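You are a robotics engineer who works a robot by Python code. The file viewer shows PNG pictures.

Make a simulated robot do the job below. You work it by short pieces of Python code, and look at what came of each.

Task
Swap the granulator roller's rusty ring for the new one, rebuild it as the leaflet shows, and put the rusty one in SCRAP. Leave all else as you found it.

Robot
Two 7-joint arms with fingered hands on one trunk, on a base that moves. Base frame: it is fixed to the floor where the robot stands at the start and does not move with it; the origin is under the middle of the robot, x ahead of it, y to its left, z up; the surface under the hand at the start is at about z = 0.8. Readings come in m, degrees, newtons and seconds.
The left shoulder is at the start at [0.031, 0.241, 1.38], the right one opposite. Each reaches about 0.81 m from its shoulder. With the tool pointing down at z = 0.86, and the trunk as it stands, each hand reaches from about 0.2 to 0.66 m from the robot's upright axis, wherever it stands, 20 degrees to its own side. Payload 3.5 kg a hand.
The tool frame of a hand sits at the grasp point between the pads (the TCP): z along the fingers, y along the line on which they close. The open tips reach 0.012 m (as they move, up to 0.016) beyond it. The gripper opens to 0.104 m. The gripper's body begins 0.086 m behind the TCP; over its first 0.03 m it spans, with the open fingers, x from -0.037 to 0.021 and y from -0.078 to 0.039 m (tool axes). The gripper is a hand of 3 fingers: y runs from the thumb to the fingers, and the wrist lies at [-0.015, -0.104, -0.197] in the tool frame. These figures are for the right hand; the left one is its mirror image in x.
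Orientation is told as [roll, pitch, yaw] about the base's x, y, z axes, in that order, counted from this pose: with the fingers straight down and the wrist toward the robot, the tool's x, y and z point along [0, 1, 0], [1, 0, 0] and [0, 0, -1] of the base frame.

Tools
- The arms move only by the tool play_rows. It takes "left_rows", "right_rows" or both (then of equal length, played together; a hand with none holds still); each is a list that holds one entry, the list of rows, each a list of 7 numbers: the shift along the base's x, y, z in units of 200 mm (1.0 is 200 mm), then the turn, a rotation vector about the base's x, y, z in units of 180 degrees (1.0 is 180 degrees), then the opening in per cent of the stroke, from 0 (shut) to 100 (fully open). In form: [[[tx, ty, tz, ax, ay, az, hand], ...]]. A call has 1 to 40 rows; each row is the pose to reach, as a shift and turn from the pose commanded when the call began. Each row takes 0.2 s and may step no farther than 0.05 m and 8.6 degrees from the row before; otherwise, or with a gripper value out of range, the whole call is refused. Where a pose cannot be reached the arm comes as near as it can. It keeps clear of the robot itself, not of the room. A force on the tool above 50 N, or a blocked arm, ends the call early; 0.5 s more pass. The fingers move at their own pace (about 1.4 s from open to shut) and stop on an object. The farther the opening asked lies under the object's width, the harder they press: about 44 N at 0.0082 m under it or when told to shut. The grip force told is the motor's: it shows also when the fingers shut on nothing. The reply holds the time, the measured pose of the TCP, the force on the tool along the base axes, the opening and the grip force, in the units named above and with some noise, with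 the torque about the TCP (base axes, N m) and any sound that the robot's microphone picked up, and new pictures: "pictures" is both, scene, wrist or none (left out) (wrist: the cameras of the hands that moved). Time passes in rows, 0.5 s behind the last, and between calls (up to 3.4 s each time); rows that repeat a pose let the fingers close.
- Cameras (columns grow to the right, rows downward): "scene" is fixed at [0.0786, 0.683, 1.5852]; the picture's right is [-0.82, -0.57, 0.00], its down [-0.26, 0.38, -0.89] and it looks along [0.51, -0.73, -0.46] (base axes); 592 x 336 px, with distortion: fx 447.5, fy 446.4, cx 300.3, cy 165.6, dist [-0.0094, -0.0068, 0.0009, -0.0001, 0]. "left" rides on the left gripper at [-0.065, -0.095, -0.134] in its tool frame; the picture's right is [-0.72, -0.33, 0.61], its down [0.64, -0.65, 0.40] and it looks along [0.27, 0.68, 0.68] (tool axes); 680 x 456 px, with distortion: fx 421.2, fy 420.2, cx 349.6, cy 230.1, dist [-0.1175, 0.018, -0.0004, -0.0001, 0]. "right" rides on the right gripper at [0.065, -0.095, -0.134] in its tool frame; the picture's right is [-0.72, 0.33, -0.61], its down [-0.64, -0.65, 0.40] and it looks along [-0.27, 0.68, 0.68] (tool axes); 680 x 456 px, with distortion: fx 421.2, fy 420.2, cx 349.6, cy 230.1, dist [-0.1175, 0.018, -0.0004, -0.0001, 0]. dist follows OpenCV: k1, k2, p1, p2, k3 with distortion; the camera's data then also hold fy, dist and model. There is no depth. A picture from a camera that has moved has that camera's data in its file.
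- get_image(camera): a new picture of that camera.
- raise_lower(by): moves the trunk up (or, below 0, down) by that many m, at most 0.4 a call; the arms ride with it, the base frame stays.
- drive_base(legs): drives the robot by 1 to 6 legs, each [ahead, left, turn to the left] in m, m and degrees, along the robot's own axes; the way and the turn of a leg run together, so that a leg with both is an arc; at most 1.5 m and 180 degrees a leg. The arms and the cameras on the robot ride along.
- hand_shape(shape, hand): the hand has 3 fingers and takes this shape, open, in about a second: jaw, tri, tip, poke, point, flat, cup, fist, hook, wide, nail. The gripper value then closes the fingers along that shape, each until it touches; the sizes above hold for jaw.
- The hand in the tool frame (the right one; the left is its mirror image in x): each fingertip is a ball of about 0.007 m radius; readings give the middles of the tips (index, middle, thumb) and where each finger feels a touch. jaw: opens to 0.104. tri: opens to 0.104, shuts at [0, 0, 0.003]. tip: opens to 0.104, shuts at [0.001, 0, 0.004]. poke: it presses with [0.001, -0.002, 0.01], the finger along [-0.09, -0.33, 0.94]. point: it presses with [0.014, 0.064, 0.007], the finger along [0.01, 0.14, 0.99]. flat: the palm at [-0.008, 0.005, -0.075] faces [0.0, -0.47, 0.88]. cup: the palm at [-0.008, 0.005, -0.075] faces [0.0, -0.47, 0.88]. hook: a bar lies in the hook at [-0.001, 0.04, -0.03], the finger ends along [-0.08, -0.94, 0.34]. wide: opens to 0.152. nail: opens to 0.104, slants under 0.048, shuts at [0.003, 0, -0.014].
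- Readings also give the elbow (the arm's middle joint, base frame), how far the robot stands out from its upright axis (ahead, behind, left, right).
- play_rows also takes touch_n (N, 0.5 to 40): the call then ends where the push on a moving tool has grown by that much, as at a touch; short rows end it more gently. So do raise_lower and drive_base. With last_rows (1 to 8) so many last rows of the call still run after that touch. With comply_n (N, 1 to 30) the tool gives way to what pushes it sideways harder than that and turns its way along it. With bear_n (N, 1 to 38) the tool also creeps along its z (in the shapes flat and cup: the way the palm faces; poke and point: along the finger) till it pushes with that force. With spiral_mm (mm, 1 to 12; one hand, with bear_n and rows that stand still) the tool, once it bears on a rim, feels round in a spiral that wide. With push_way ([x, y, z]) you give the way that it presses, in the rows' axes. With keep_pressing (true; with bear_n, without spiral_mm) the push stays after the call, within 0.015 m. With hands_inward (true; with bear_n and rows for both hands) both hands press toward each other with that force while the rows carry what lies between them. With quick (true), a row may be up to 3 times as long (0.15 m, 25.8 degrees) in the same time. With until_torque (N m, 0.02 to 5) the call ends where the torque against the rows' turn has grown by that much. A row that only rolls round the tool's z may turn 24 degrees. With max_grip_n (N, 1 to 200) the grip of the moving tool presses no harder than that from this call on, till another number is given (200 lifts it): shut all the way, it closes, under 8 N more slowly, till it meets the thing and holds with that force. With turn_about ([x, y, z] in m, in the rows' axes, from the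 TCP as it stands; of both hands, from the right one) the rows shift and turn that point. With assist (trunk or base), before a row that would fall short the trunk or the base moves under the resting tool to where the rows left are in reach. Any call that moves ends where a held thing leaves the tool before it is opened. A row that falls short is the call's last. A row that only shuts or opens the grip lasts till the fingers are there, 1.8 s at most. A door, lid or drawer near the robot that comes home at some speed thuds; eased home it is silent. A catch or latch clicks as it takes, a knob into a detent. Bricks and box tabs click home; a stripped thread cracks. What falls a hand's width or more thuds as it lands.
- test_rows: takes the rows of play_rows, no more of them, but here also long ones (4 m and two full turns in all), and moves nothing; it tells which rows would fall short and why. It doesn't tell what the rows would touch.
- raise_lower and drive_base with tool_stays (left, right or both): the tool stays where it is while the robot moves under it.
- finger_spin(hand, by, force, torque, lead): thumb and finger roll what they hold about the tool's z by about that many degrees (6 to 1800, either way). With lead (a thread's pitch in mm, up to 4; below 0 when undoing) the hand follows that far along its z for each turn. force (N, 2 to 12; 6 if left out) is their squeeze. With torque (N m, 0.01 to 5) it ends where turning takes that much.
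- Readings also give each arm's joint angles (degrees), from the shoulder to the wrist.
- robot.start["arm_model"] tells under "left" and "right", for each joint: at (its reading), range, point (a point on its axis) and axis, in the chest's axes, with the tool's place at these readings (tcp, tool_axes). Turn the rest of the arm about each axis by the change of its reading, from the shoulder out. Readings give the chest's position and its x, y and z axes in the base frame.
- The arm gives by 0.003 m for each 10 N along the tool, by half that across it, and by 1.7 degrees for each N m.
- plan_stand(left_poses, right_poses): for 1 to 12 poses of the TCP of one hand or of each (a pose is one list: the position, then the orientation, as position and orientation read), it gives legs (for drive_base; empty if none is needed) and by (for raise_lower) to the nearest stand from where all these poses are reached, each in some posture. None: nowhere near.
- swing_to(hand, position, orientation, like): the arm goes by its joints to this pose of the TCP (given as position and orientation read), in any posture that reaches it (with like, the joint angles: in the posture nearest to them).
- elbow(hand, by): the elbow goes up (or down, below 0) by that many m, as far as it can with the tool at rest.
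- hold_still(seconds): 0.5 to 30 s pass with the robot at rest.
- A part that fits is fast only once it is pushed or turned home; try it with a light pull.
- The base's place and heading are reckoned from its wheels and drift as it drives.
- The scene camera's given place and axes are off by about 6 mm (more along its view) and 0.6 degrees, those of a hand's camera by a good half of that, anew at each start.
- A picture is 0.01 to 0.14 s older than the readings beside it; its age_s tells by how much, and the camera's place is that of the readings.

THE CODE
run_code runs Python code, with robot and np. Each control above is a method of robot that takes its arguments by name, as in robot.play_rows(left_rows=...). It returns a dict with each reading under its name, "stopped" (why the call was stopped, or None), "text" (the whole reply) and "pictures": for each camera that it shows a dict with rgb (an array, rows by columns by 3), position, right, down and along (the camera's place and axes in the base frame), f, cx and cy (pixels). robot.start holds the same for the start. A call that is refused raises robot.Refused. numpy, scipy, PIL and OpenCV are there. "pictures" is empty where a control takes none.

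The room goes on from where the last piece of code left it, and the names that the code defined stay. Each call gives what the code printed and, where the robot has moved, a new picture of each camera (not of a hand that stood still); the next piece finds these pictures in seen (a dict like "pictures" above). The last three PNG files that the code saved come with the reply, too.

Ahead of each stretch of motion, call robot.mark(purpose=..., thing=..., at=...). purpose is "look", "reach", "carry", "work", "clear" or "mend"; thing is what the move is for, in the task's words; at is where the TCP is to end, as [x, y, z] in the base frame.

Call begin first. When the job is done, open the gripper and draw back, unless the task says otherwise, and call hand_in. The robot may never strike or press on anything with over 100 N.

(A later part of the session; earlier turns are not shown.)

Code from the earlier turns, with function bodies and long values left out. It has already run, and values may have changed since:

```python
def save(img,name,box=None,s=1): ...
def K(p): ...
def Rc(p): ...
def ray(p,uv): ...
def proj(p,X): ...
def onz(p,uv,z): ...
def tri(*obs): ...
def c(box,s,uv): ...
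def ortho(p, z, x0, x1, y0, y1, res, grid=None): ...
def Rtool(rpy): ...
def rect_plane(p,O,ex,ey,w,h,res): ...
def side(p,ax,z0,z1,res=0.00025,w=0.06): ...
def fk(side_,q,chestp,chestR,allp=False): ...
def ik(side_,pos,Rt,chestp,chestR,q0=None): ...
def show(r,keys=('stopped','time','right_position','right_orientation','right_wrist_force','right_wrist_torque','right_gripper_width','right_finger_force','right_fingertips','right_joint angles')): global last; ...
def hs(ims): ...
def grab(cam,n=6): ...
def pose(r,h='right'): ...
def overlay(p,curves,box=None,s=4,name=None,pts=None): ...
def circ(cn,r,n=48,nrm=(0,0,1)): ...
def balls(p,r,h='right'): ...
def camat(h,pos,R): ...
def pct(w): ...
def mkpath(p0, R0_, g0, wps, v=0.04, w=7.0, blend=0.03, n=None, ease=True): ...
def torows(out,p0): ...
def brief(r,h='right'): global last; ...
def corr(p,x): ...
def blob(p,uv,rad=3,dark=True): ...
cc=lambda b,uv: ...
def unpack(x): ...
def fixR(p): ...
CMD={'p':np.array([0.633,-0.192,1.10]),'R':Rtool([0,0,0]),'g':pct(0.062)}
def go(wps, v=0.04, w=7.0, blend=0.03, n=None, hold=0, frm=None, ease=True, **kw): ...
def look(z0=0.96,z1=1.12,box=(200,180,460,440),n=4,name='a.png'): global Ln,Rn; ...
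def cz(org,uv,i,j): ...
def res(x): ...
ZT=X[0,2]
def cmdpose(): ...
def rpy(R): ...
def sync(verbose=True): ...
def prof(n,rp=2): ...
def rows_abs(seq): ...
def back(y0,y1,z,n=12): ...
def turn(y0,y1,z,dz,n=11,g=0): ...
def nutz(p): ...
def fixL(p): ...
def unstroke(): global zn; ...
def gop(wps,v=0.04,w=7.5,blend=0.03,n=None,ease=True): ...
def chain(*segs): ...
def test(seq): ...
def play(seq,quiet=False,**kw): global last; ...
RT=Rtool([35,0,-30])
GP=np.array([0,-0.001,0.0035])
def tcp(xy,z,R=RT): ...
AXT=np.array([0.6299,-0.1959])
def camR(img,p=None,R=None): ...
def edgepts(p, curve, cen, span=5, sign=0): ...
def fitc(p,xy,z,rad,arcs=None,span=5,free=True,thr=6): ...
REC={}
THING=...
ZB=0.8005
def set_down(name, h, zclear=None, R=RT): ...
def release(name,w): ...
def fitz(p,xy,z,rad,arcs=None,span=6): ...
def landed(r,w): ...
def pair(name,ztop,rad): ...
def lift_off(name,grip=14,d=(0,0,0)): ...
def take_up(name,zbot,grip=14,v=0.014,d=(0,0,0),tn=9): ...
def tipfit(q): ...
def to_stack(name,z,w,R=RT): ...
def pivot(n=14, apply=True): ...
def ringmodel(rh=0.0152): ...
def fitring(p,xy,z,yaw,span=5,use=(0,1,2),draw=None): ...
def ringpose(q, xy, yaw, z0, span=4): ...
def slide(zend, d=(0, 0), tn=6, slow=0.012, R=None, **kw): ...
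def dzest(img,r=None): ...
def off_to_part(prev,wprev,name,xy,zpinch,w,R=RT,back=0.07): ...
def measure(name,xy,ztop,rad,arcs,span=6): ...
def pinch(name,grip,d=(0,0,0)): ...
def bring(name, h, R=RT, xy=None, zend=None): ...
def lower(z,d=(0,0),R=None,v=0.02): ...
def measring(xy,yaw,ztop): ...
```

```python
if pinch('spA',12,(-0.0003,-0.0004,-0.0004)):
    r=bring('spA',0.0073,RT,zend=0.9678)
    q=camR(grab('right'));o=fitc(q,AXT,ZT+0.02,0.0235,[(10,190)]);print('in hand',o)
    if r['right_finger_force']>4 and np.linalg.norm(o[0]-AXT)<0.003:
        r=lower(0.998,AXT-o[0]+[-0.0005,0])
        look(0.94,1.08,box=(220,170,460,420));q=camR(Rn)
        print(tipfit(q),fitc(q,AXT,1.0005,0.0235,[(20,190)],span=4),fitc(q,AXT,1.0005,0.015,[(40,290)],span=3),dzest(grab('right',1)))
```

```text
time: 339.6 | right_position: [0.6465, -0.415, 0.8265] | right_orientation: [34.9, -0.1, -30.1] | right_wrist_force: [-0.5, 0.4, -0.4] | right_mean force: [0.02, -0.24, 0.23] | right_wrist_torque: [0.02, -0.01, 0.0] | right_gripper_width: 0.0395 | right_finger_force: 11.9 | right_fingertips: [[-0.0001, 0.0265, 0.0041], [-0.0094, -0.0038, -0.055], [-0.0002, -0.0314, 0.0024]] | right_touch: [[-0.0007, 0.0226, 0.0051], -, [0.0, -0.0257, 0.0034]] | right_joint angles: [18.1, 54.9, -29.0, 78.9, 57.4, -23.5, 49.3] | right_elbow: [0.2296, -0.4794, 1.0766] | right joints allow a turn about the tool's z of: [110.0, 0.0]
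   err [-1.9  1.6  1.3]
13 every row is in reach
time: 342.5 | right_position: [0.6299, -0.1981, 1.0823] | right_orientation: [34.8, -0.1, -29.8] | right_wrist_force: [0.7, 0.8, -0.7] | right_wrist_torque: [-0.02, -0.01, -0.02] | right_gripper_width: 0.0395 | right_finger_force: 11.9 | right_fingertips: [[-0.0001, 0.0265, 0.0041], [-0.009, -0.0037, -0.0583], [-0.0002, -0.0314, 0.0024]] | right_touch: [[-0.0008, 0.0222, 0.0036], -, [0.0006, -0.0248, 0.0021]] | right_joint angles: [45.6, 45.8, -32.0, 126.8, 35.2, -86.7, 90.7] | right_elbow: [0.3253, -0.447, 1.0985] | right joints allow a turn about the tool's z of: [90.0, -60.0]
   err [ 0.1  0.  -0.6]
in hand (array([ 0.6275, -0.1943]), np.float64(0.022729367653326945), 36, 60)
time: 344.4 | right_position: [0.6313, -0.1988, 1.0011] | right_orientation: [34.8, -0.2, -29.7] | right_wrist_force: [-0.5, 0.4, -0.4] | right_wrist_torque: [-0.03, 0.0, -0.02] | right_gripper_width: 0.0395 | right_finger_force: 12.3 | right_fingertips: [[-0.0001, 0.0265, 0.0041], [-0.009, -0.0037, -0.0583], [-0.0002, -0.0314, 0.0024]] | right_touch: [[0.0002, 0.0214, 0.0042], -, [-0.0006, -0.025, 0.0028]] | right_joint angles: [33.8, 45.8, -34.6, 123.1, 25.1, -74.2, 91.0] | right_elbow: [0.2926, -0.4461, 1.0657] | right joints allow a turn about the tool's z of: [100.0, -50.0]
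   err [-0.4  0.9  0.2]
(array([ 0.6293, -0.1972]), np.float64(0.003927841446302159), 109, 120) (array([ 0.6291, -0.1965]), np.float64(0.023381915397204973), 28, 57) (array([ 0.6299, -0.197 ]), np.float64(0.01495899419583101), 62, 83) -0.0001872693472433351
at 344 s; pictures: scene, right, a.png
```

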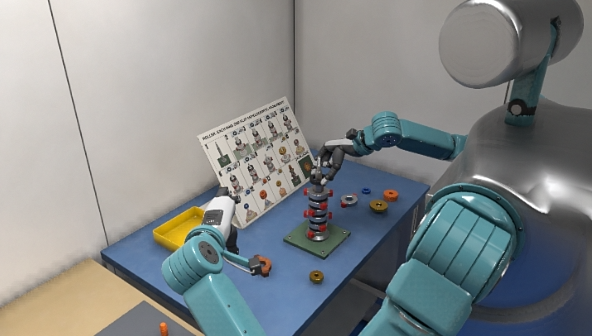

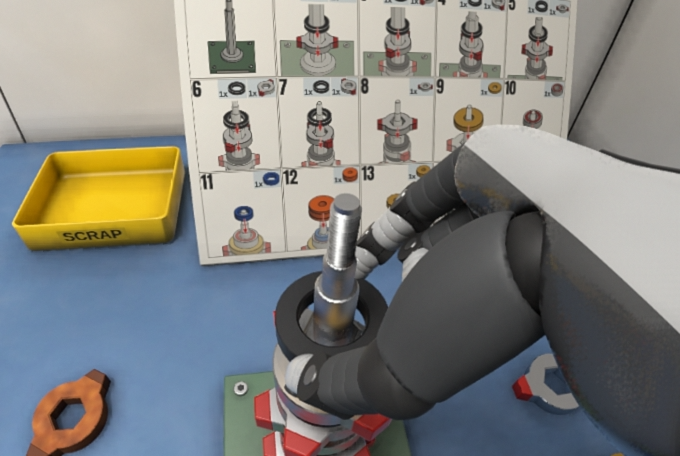

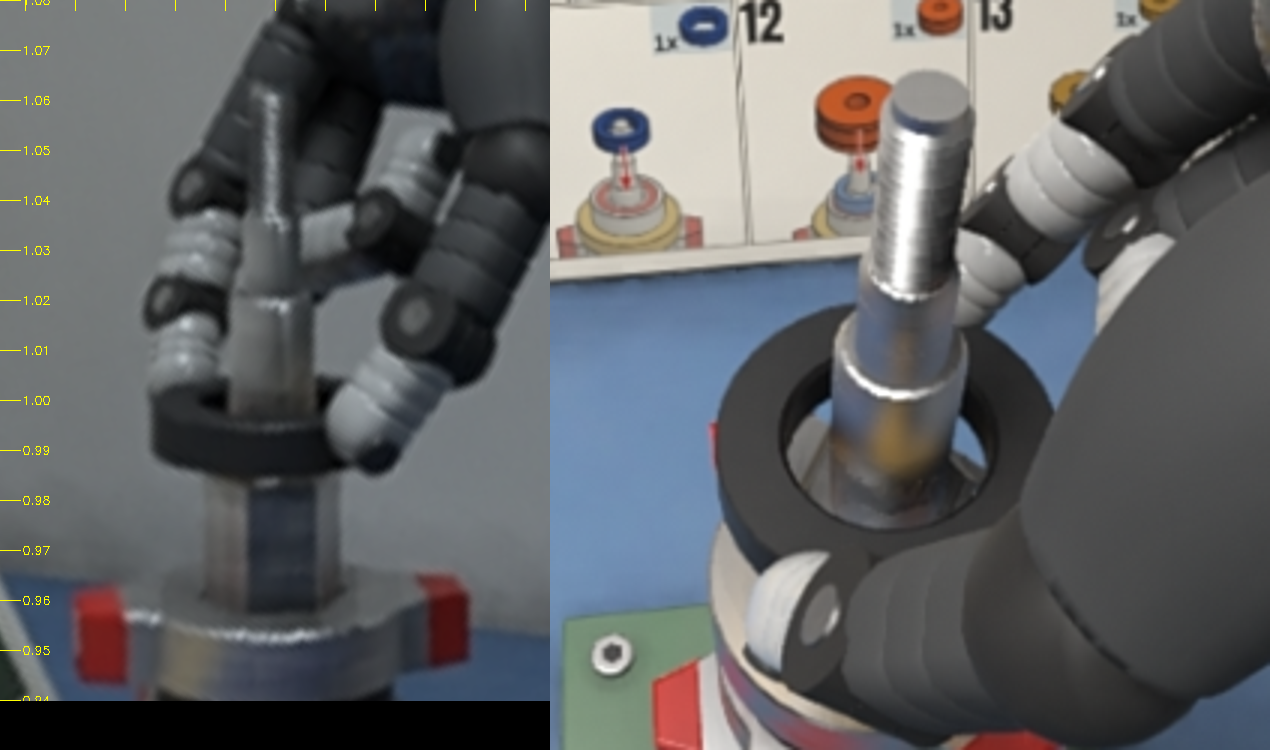

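```python
r=slide(0.9682,(-0.0007,-0.0004),tn=5)
look(0.92,1.02,box=(220,170,460,420),name='b.png')
if r['stopped'] and abs((CMD['p']+CMD['R']@GP)[2]-0.9682)<0.002:
    r=off_to_part('spA',0.062,'ring7',(0.6488,-0.4152),ZB+0.0105,0.068)
    o,dz=measring((0.6488,-0.4152),87.4,ZB+0.015)
```

```text
time: 347.5 | right_position: [0.6305, -0.2006, 0.972] | right_orientation: [34.9, -0.1, -29.6] | right_wrist_force: [-0.5, 0.2, 2.3] | right_wrist_torque: [0.0, -0.05, -0.02] | right_gripper_width: 0.04 | right_finger_force: 11.6 | right_fingertips: [[-0.0001, 0.0265, 0.0041], [-0.009, -0.0037, -0.0583], [0.0008, -0.0312, 0.003]] | right_touch: [[0.001, 0.0227, 0.0037], -, [0.0007, -0.0251, 0.0035]] | right_joint angles: [30.6, 45.9, -36.1, 120.9, 21.8, -69.3, 91.8] | right_elbow: [0.2821, -0.4463, 1.0612] | right joints allow a turn about the tool's z of: [100.0, -50.0] | stopped in row 12 (right hand): the force on the tool changed by as much as was asked; the commanded pose now lies on the row's line, as far along as the tool got
STOPPED at [ 0.631  -0.2001  0.972 ] off line 0.0007
pivot - tracked (mm) [-0.75 -0.15 -1.11] n 14 rms 0.26
pinch line at 0.9680236349603719 expected 0.9682
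   err [-0.5 -0.4  0.7]
15 every row is in reach
time: 352.3 | right_position: [0.6479, -0.4168, 0.8142] | right_orientation: [34.9, 0.0, -29.6] | right_wrist_force: [0.0, 0.4, -0.7] | right_wrist_torque: [-0.02, 0.03, 0.0] | right_gripper_width: 0.0674 | right_finger_force: 0.0 | right_fingertips: [[0.0002, 0.0399, 0.0043], [-0.009, -0.005, -0.0473], [0.0002, -0.0417, 0.0029]] | right_joint angles: [23.6, 57.1, -39.9, 75.7, 60.0, -17.8, 51.5] | right_elbow: [0.2435, -0.4837, 1.0868] | right joints allow a turn about the tool's z of: [110.0, 0.0]
   err [-0.8  0.6  0.3]
dz -0.5 fit (array([ 0.6487, -0.4151]), np.float64(87.17), array([ 0.23, -0.04, -0.22]), 89, 118) offset from pinch mm [-0.1  0.1] pinch under top 5.0
at 352 s; pictures: scene, right, b.png, a.png
```

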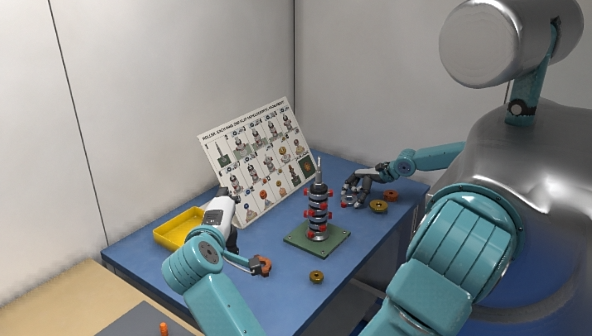

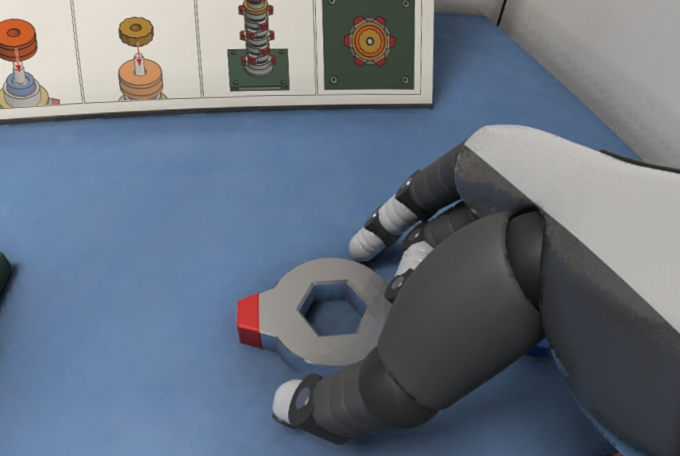

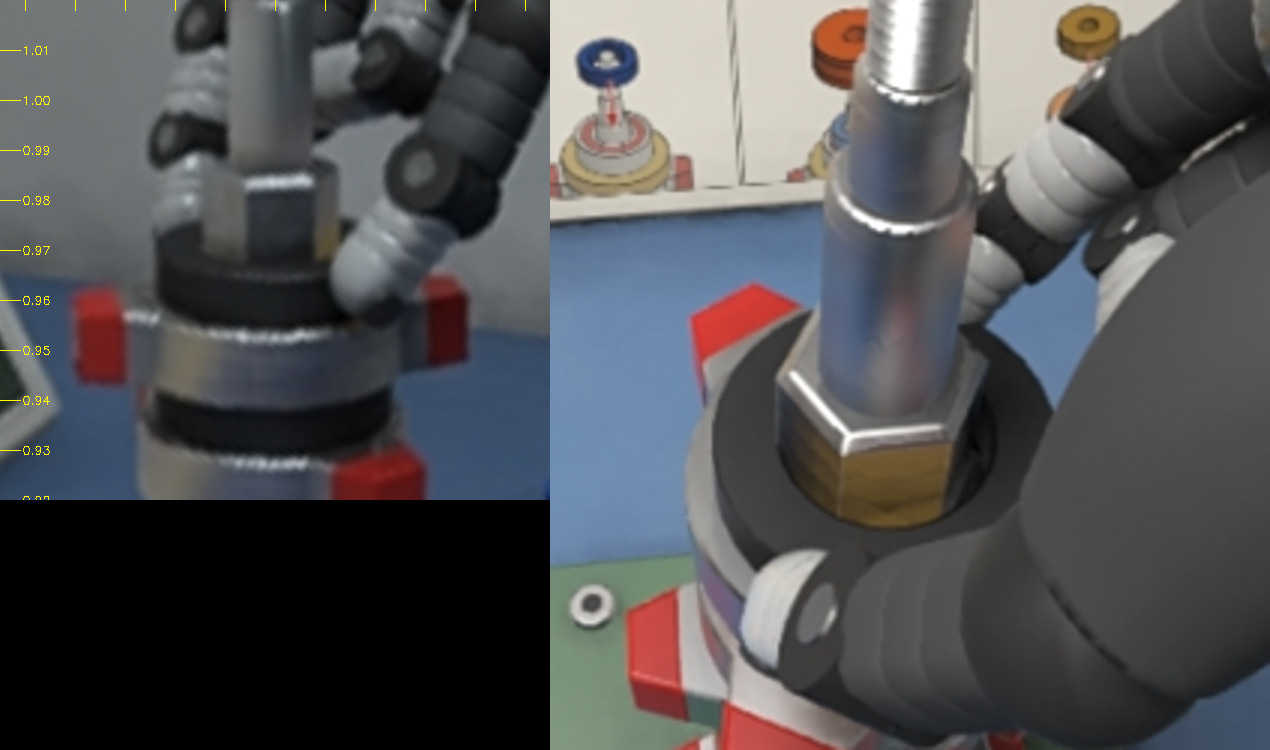

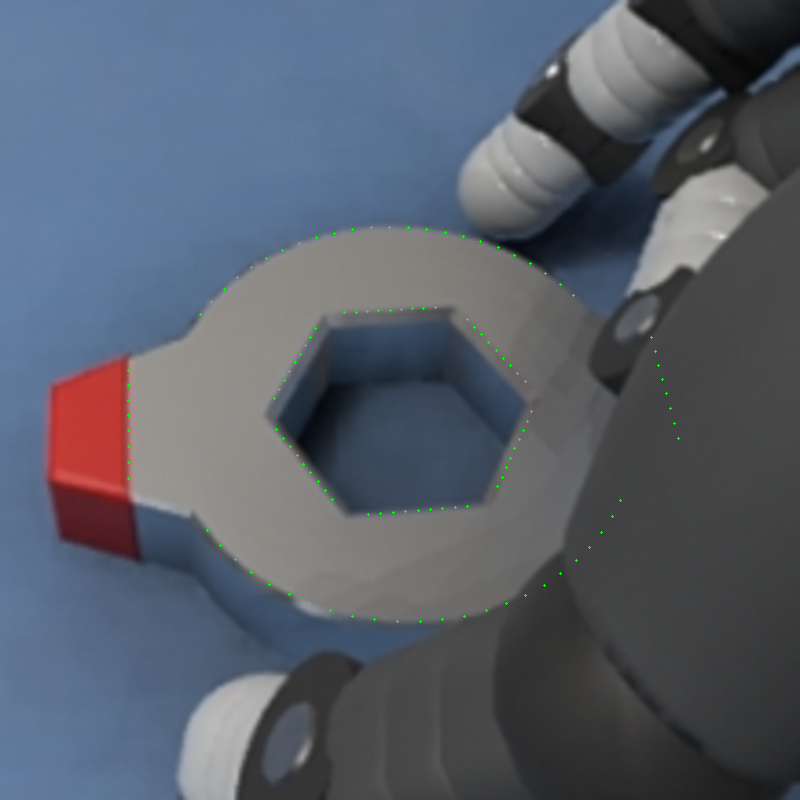

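```python
if pinch('ring7',16):
    r=bring('ring7',0.0103,Rtool([35,0,-28.3]),zend=0.9808)
    q=camR(grab('right'));o=fitring(q,AXT,ZT+0.025,89,span=6);print('in hand',o)
    if r['right_finger_force']>4 and np.linalg.norm(o[0]-AXT)<0.003:
        r=lower(1.001,AXT-o[0]+[-0.0007,0])
        look(0.94,1.08,box=(220,170,460,420));q=camR(Rn)
        print(tipfit(q),fitring(q,AXT,1.0055,89,draw='b.png',span=4),dzest(grab('right',1)))
```

```text
time: 354.0 | right_position: [0.6477, -0.417, 0.8141] | right_orientation: [34.9, 0.0, -29.6] | right_wrist_force: [-0.1, 0.0, 0.5] | right_mean force: [0.12, -0.24, 0.2] | right_wrist_torque: [0.0, -0.01, -0.03] | right_gripper_width: 0.0464 | right_finger_force: 15.8 | right_fingertips: [[0.0, 0.0296, 0.004], [-0.0095, -0.0045, -0.0523], [0.0, -0.0328, 0.0027]] | right_touch: [[0.0003, 0.0253, 0.0038], -, [0.0008, -0.0284, 0.0029]] | right_joint angles: [23.6, 57.1, -39.9, 75.7, 60.0, -17.9, 51.5] | right_elbow: [0.2417, -0.4838, 1.0889] | right joints allow a turn about the tool's z of: [110.0, 0.0]
   err [-1.   0.4  0.2]
14 every row is in reach
time: 357.3 | right_position: [0.6299, -0.1966, 1.0864] | right_orientation: [34.9, -0.2, -28.2] | right_wrist_force: [-0.8, 0.2, -2.7] | right_wrist_torque: [0.0, 0.0, -0.01] | right_gripper_width: 0.0459 | right_finger_force: 16.1 | right_fingertips: [[0.0, 0.0296, 0.004], [-0.0088, -0.0019, -0.0582], [0.0, -0.0328, 0.0027]] | right_touch: [[0.0006, 0.0251, 0.0038], -, [-0.0004, -0.0283, 0.0033]] | right_joint angles: [48.5, 49.1, -35.6, 126.5, 38.0, -83.3, 92.1] | right_elbow: [0.3288, -0.4543, 1.1125] | right joints allow a turn about the tool's z of: [90.0, -60.0]
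   err [0.1 1.5 0.5]
in hand (array([ 0.6288, -0.1951]), np.float64(88.44), array([ 0.31,  0.04, -0.16]), 83, 118)
time: 359.0 | right_position: [0.6307, -0.1983, 1.0036] | right_orientation: [34.9, -0.2, -28.2] | right_wrist_force: [0.3, -0.2, -2.4] | right_wrist_torque: [0.03, 0.02, 0.0] | right_gripper_width: 0.0459 | right_finger_force: 16.0 | right_fingertips: [[0.0, 0.0296, 0.004], [-0.0088, -0.0019, -0.0582], [0.0, -0.0328, 0.0027]] | right_touch: [[0.0, 0.0265, 0.0043], -, [-0.0003, -0.028, 0.0027]] | right_joint angles: [37.4, 49.7, -39.4, 123.1, 27.3, -71.2, 93.7] | right_elbow: [0.2947, -0.459, 1.0879] | right joints allow a turn about the tool's z of: [100.0, -50.0]
   err [ 0.5  0.7 -0.3]
(array([ 0.629 , -0.1961]), np.float64(0.003925036109450493), 105, 120) (array([ 0.6294, -0.1959]), np.float64(88.73), array([ 0.27,  0.02, -0.13]), 69, 118) -0.0003383289318360516
at 359 s; pictures: scene, right, a.png, b.png
```

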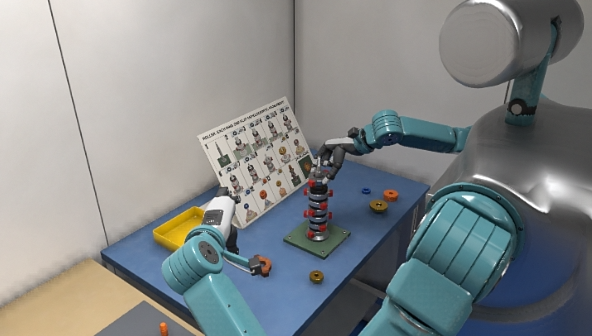

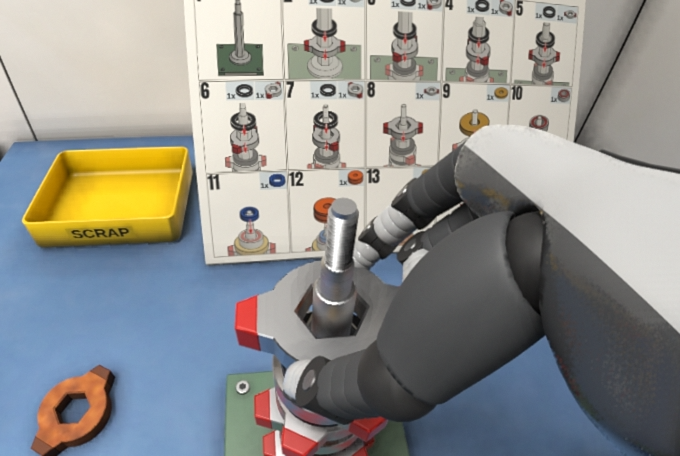

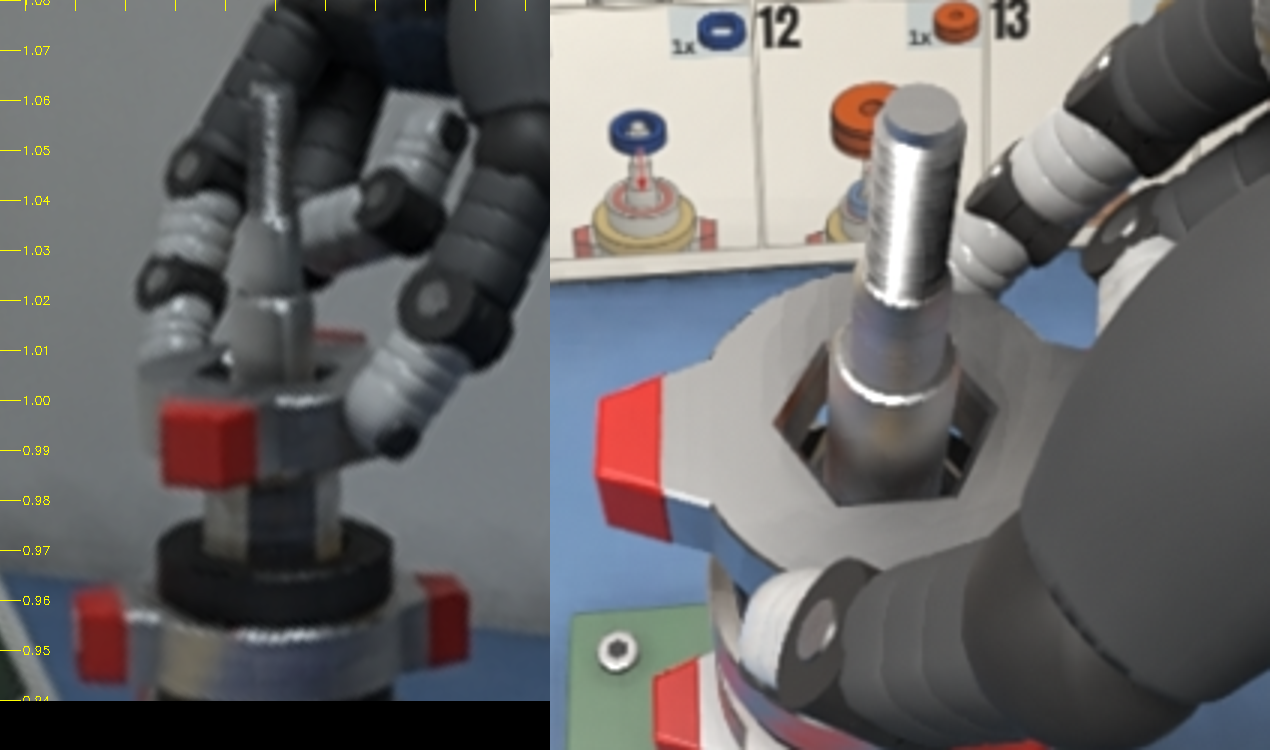

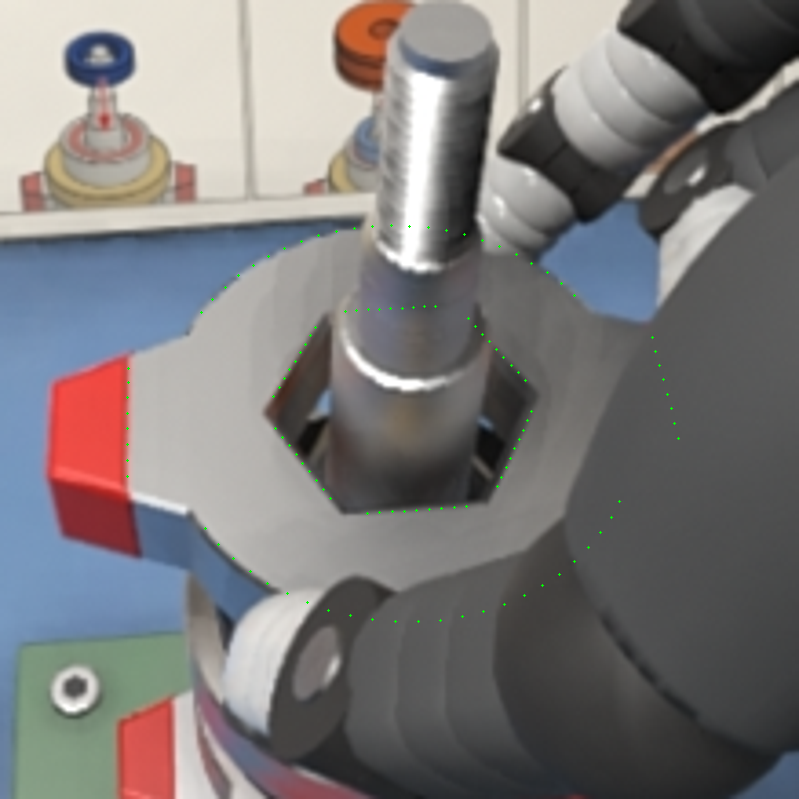

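```python
r=slide(0.9808,(-0.0004,-0.0002),tn=6,R=Rtool([35,0,-27.8]))
look(0.92,1.02,box=(220,170,460,420),name='b.png')
if r['stopped'] and abs((CMD['p']+CMD['R']@GP)[2]-0.9808)<0.002:
    r=off_to_part('ring7',0.068,'washer',(0.5500,-0.423),ZB+0.0135+0.0072,0.072)
    xy,dz=measure('washer',(0.5500,-0.423),ZB+0.0245,0.0275,[(0,190)])
    print(fitc(camR(grab('right')),xy,ZB+0.0245-dz,0.0091,span=3))
```

```text
time: 361.2 | right_position: [0.6299, -0.1984, 0.9838] | right_orientation: [35.1, -0.3, -27.8] | right_wrist_force: [0.6, 0.2, 0.6] | right_wrist_torque: [0.0, -0.01, 0.0] | right_gripper_width: 0.0462 | right_finger_force: 15.9 | right_fingertips: [[0.0, 0.0296, 0.004], [-0.0088, -0.0019, -0.0582], [0.0, -0.0328, 0.0027]] | right_touch: [[0.0004, 0.0257, 0.004], -, [-0.0005, -0.0289, 0.0028]] | right_joint angles: [34.8, 49.5, -40.0, 121.5, 25.1, -67.6, 93.4] | right_elbow: [0.2893, -0.4595, 1.0806] | right joints allow a turn about the tool's z of: [100.0, -50.0]
   err [0.1 0.8 3.1]
pinch line at 0.9778 expected 0.9808
at 361 s; pictures: scene, right, b.png
```

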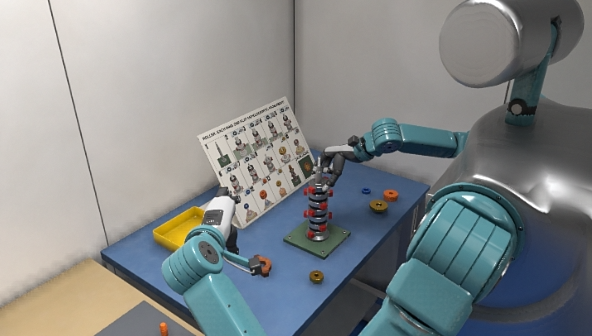

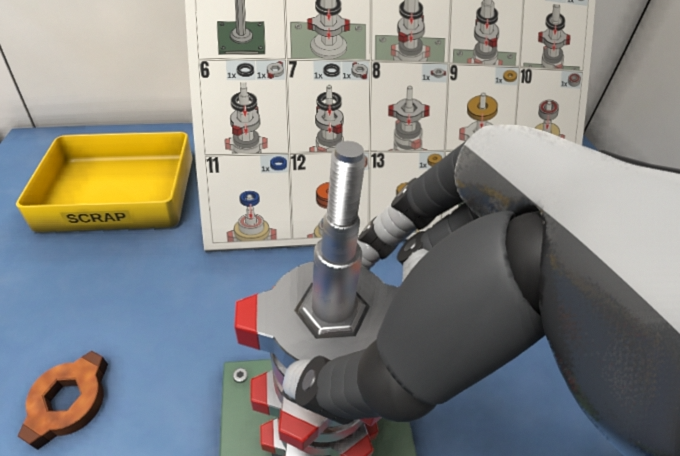

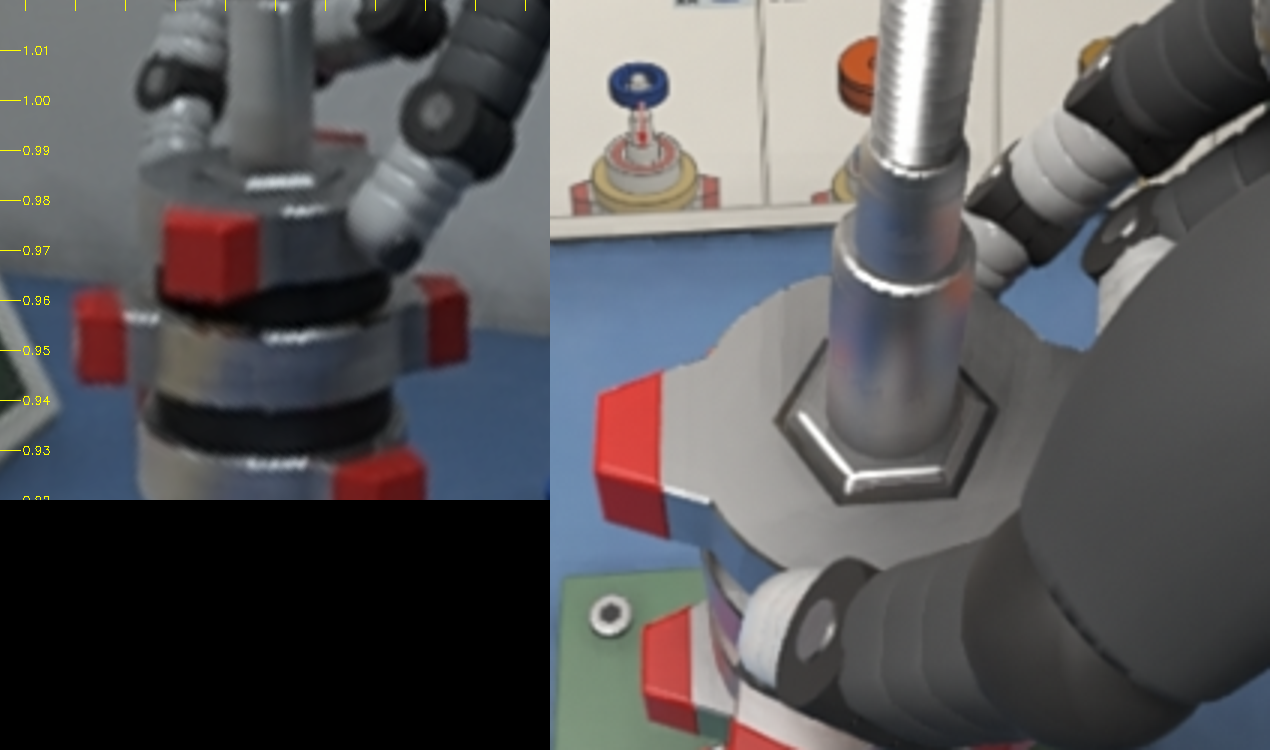

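```python
pivot()
def off_to_part(prev,wprev,name,xy,zpinch,w,R=RT,back=0.07,up=0.0):
    p=CMD['p'].copy()+[0,0,up];Rp=CMD['R'];g=tcp(xy,zpinch,R)
    robot.mark(purpose='clear',thing=THING[prev],at=(p-Rp[:,2]*back).tolist())
    r=play([(p,Rp,pct(wprev))]*(3 if up else 1),quiet=True)
    REC[prev]['seated']=(camR(grab('right',3)),fixL(grab('left',4)))
    seq=gop([(p-Rp[:,2]*back,None,None),(g+[0,0,0.06],R,pct(w)),(g,None,None)],blend=[0.03,0.04],v=0.036)
    seq=seq[:-2]+[(seq[-3][0]+(g-seq[-3][0])*u,R,pct(w)) for u in (0.4,0.7,0.88,0.97,1)]
    test(seq);robot.mark(purpose='reach',thing=THING[name],at=g.tolist())
    return play(seq)
r=off_to_part('ring7',0.068,'washer',(0.5500,-0.423),ZB+0.0135+0.0072,0.072,up=0.002)
xy,dz=measure('washer',(0.5500,-0.423),ZB+0.0245,0.0275,[(0,190)])
print(fitc(camR(grab('right')),xy,ZB+0.0245-dz,0.0091,span=3))
```

```text
pivot - tracked (mm) [-0.57 -0.01  0.57] n 14 rms 0.27
   err [-1.2 -1.6 -0. ]
16 every row is in reach
time: 365.8 | right_position: [0.55, -0.4262, 0.8242] | right_orientation: [35.0, -0.2, -29.7] | right_wrist_force: [-0.1, -0.8, 0.0] | right_wrist_torque: [0.02, -0.01, 0.0] | right_gripper_width: 0.0746 | right_finger_force: 0.1 | right_fingertips: [[0.0008, 0.043, 0.0039], [-0.009, -0.0041, -0.0469], [0.0002, -0.0447, 0.0029]] | right_joint angles: [-1.2, 73.3, -32.6, 95.7, 12.2, -9.9, 108.5] | right_elbow: [0.1778, -0.5254, 1.1465] | right joints allow a turn about the tool's z of: [170.0, -100.0]
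   err [ 0.1 -1.   0.1]
dz 0.2 fit (array([ 0.5495, -0.4229]), np.float64(0.027430484589396956), 57, 64) offset from pinch mm [-0.5  0.1] pinch under top 3.6
(array([ 0.549 , -0.4226]), np.float64(0.008878292063232446), 83, 120)
at 366 s; pictures: scene, right, a.png
```

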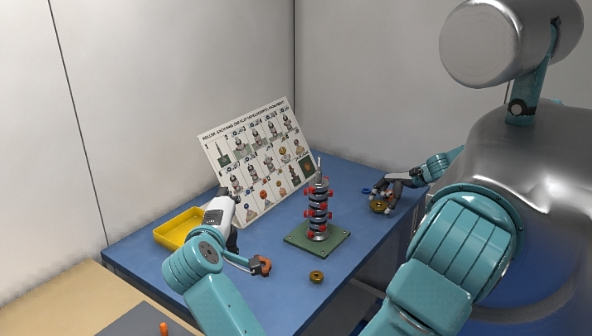

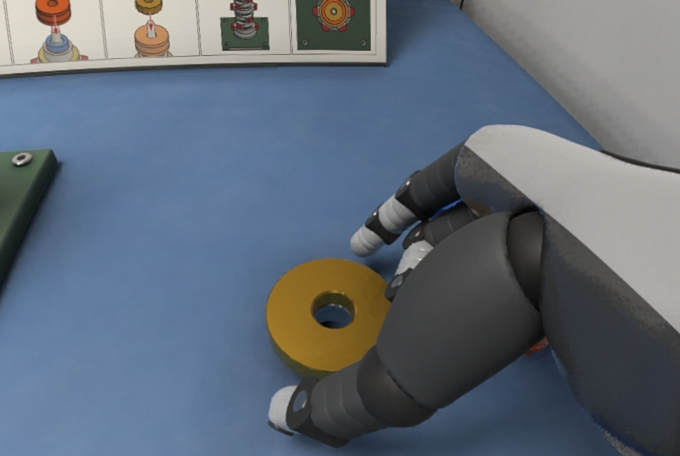

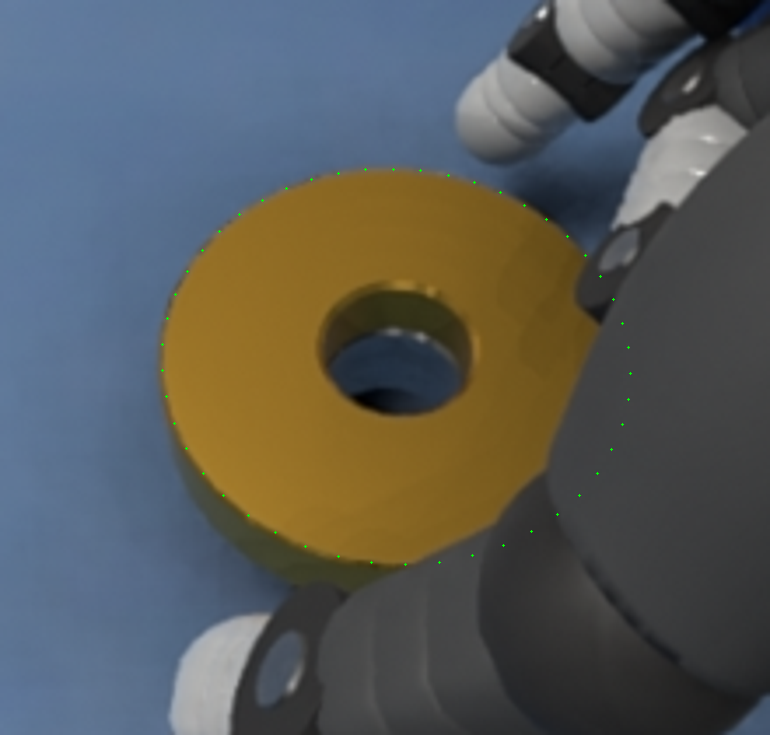

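```python
def shaftfit(q):
    return fitc(q,AXT,ZT,0.004,span=4)
if pinch('washer',16,(-0.0003,0.0001,-0.0003)):
    r=bring('washer',0.0072,RT,zend=0.9927)
    q=camR(grab('right'));o=fitc(q,AXT,ZT+0.021,0.0275,[(0,180)]);o2=fitc(q,o[0],ZT+0.021,0.009,span=3);print('in hand',o,o2)
    if r['right_finger_force']>4 and np.linalg.norm(o[0]-AXT)<0.003:
        r=lower(1.0332,AXT-o[0]+[-0.0005,0],v=0.016)
        look(0.96,1.08,box=(220,170,460,420));q=camR(Rn)
        print(tipfit(q),fitc(q,AXT,1.037,0.0275,[(10,180)],span=4),fitc(q,AXT,1.037,0.009,[(60,280)],span=3),dzest(grab('right',1)))
```

```text
time: 368.1 | right_position: [0.5501, -0.4258, 0.8232] | right_orientation: [35.0, -0.2, -29.7] | right_wrist_force: [0.0, -0.3, 0.8] | right_mean force: [-0.11, 0.05, -0.32] | right_wrist_torque: [0.0, 0.01, -0.03] | right_gripper_width: 0.0485 | right_finger_force: 15.8 | right_fingertips: [[-0.0001, 0.031, 0.004], [-0.0093, -0.0032, -0.0539], [-0.0009, -0.0317, 0.0031]] | right_touch: [[0.0003, 0.0279, 0.0045], -, [-0.0008, -0.0267, 0.0027]] | right_joint angles: [-1.5, 73.2, -32.3, 95.9, 12.0, -10.1, 108.6] | right_elbow: [0.179, -0.526, 1.147] | right joints allow a turn about the tool's z of: [170.0, -100.0]
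   err [ 0.5 -0.7 -0.6]
14 every row is in reach
time: 371.3 | right_position: [0.6301, -0.1984, 1.0831] | right_orientation: [34.9, -0.1, -29.8] | right_wrist_force: [0.9, 0.5, -2.0] | right_wrist_torque: [-0.02, -0.01, 0.04] | right_gripper_width: 0.0482 | right_finger_force: 16.2 | right_fingertips: [[-0.0001, 0.0315, 0.0041], [-0.0093, -0.0022, -0.0583], [-0.0009, -0.0317, 0.0031]] | right_touch: [[0.0005, 0.0279, 0.0034], -, [0.0, -0.0274, 0.0034]] | right_joint angles: [47.0, 47.8, -35.0, 126.7, 35.6, -84.5, 92.9] | right_elbow: [0.3248, -0.455, 1.1078] | right joints allow a turn about the tool's z of: [90.0, -60.0]
   err [ 0.3 -0.3  0.3]
in hand (array([ 0.6298, -0.1962]), np.float64(0.02731470800865657), 43, 61) (array([ 0.6293, -0.196 ]), np.float64(0.009092838888322201), 68, 120)
time: 372.5 | right_position: [0.6292, -0.1978, 1.0365] | right_orientation: [35.1, -0.2, -29.8] | right_wrist_force: [-0.2, -0.1, -1.6] | right_wrist_torque: [-0.03, 0.01, 0.0] | right_gripper_width: 0.0482 | right_finger_force: 16.1 | right_fingertips: [[-0.0001, 0.0315, 0.0041], [-0.0093, -0.0022, -0.0583], [-0.0009, -0.0317, 0.0031]] | right_touch: [[-0.0003, 0.0274, 0.0043], -, [0.0005, -0.0269, 0.003]] | right_joint angles: [40.1, 48.2, -36.6, 125.5, 29.7, -78.0, 93.5] | right_elbow: [0.3076, -0.4534, 1.0924] | right joints allow a turn about the tool's z of: [90.0, -50.0]
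   err [-0.1 -0.   0.4]
(array([ 0.6291, -0.1957]), np.float64(0.003972001414252316), 107, 120) (array([ 0.6294, -0.1959]), np.float64(0.027283526066560294), 39, 57) (array([ 0.6289, -0.1958]), np.float64(0.009105072190513317), 57, 74) 0.0007122343644592188
at 373 s; pictures: scene, right, a.png
```

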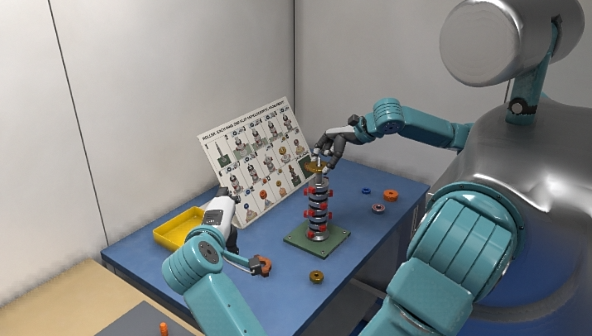

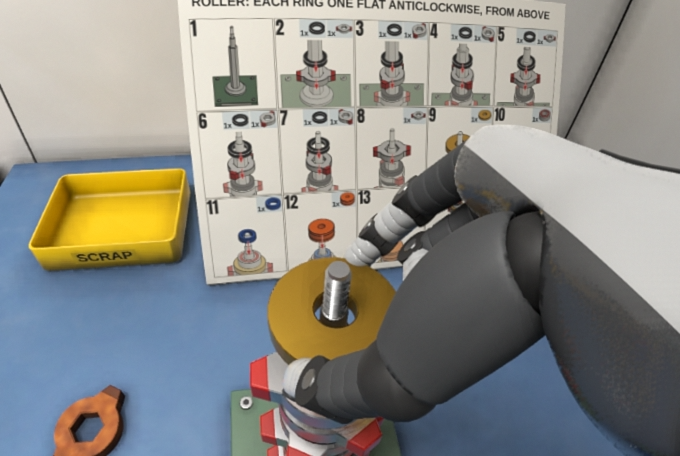

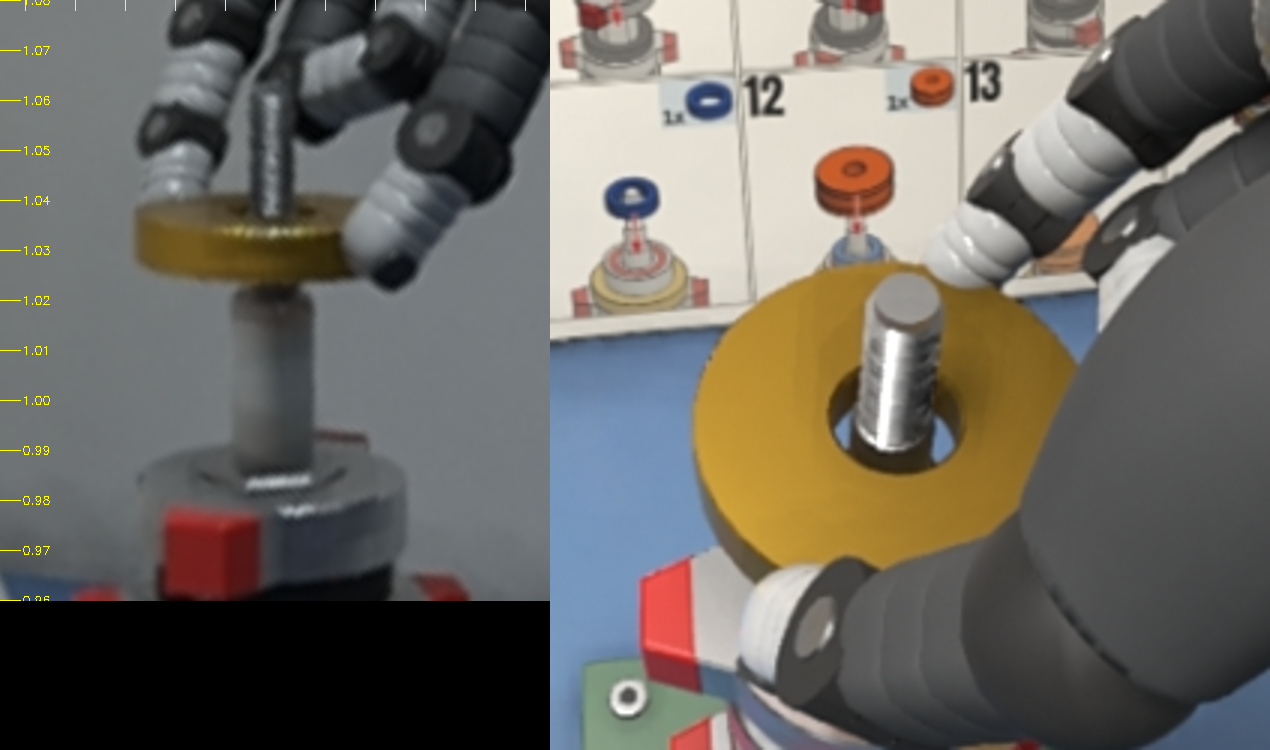

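```python
def seated(z,tol=0.002):
    za=(pose(last)[0]+CMD['R']@GP)[2];ok=abs(za-z)<tol;print('actual pinch',round(za,4),'seated',ok);return ok
def upfor(): return float(np.clip((pose(last)[0]-CMD['p'])[2],0,0.003)) if not last['stopped'] else 0.0
r=slide(0.9927,(0,0.0002),tn=5)
look(0.94,1.04,box=(220,170,460,420),name='b.png')
if seated(0.9927):
    r=off_to_part('washer',0.072,'bearing',(0.5508,-0.4241),ZB+0.0105,0.056,up=upfor())
    xy,dz=measure('bearing',(0.5508,-0.4241),ZB+0.0135,0.0166,[(-40,200)],span=5)
```

```text
time: 376.1 | right_position: [0.6291, -0.1974, 0.995] | right_orientation: [35.1, -0.3, -29.8] | right_wrist_force: [-0.6, 0.8, 0.2] | right_wrist_torque: [0.01, -0.02, 0.0] | right_gripper_width: 0.0481 | right_finger_force: 16.2 | right_fingertips: [[0.0006, 0.0308, 0.0038], [-0.0093, -0.0022, -0.0583], [0.001, -0.0326, 0.0029]] | right_touch: [[0.0006, 0.0279, 0.0038], -, [0.0016, -0.0267, 0.003]] | right_joint angles: [35.9, 48.6, -39.1, 123.2, 24.9, -72.0, 94.8] | right_elbow: [0.2937, -0.4564, 1.0781] | right joints allow a turn about the tool's z of: [100.0, -60.0] | stopped in row 14 (right hand): the force on the tool changed by as much as was asked; the commanded pose now lies on the row's line, as far along as the tool got
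STOPPED at [ 0.6293 -0.1976  0.995 ] off line 0.0003
pivot - tracked (mm) [-0.58  0.04  0.95] n 14 rms 0.26
pinch line at 0.9930785399866341 expected 0.9927
actual pinch 0.9921 seated True
   err [-0.1  0.2 -1.1]
16 every row is in reach
time: 380.7 | right_position: [0.5506, -0.4269, 0.814] | right_orientation: [35.1, -0.2, -29.8] | right_wrist_force: [-0.1, 0.0, -0.6] | right_wrist_torque: [0.02, 0.02, -0.02] | right_gripper_width: 0.0554 | right_finger_force: 0.0 | right_fingertips: [[0.0005, 0.0353, 0.0038], [-0.0095, -0.0042, -0.047], [-0.0001, -0.0357, 0.0034]] | right_joint angles: [-1.0, 70.9, -32.1, 93.4, 16.4, -9.1, 102.3] | right_elbow: [0.178, -0.5215, 1.1338] | right joints allow a turn about the tool's z of: [160.0, -90.0]
   err [-0.1 -0.6  0.1]
dz -0.3 fit (array([ 0.5503, -0.4231]), np.float64(0.016559070710420287), 80, 80) offset from pinch mm [-0.5  1. ] pinch under top 3.3
at 381 s; pictures: scene, right, b.png, a.png
```

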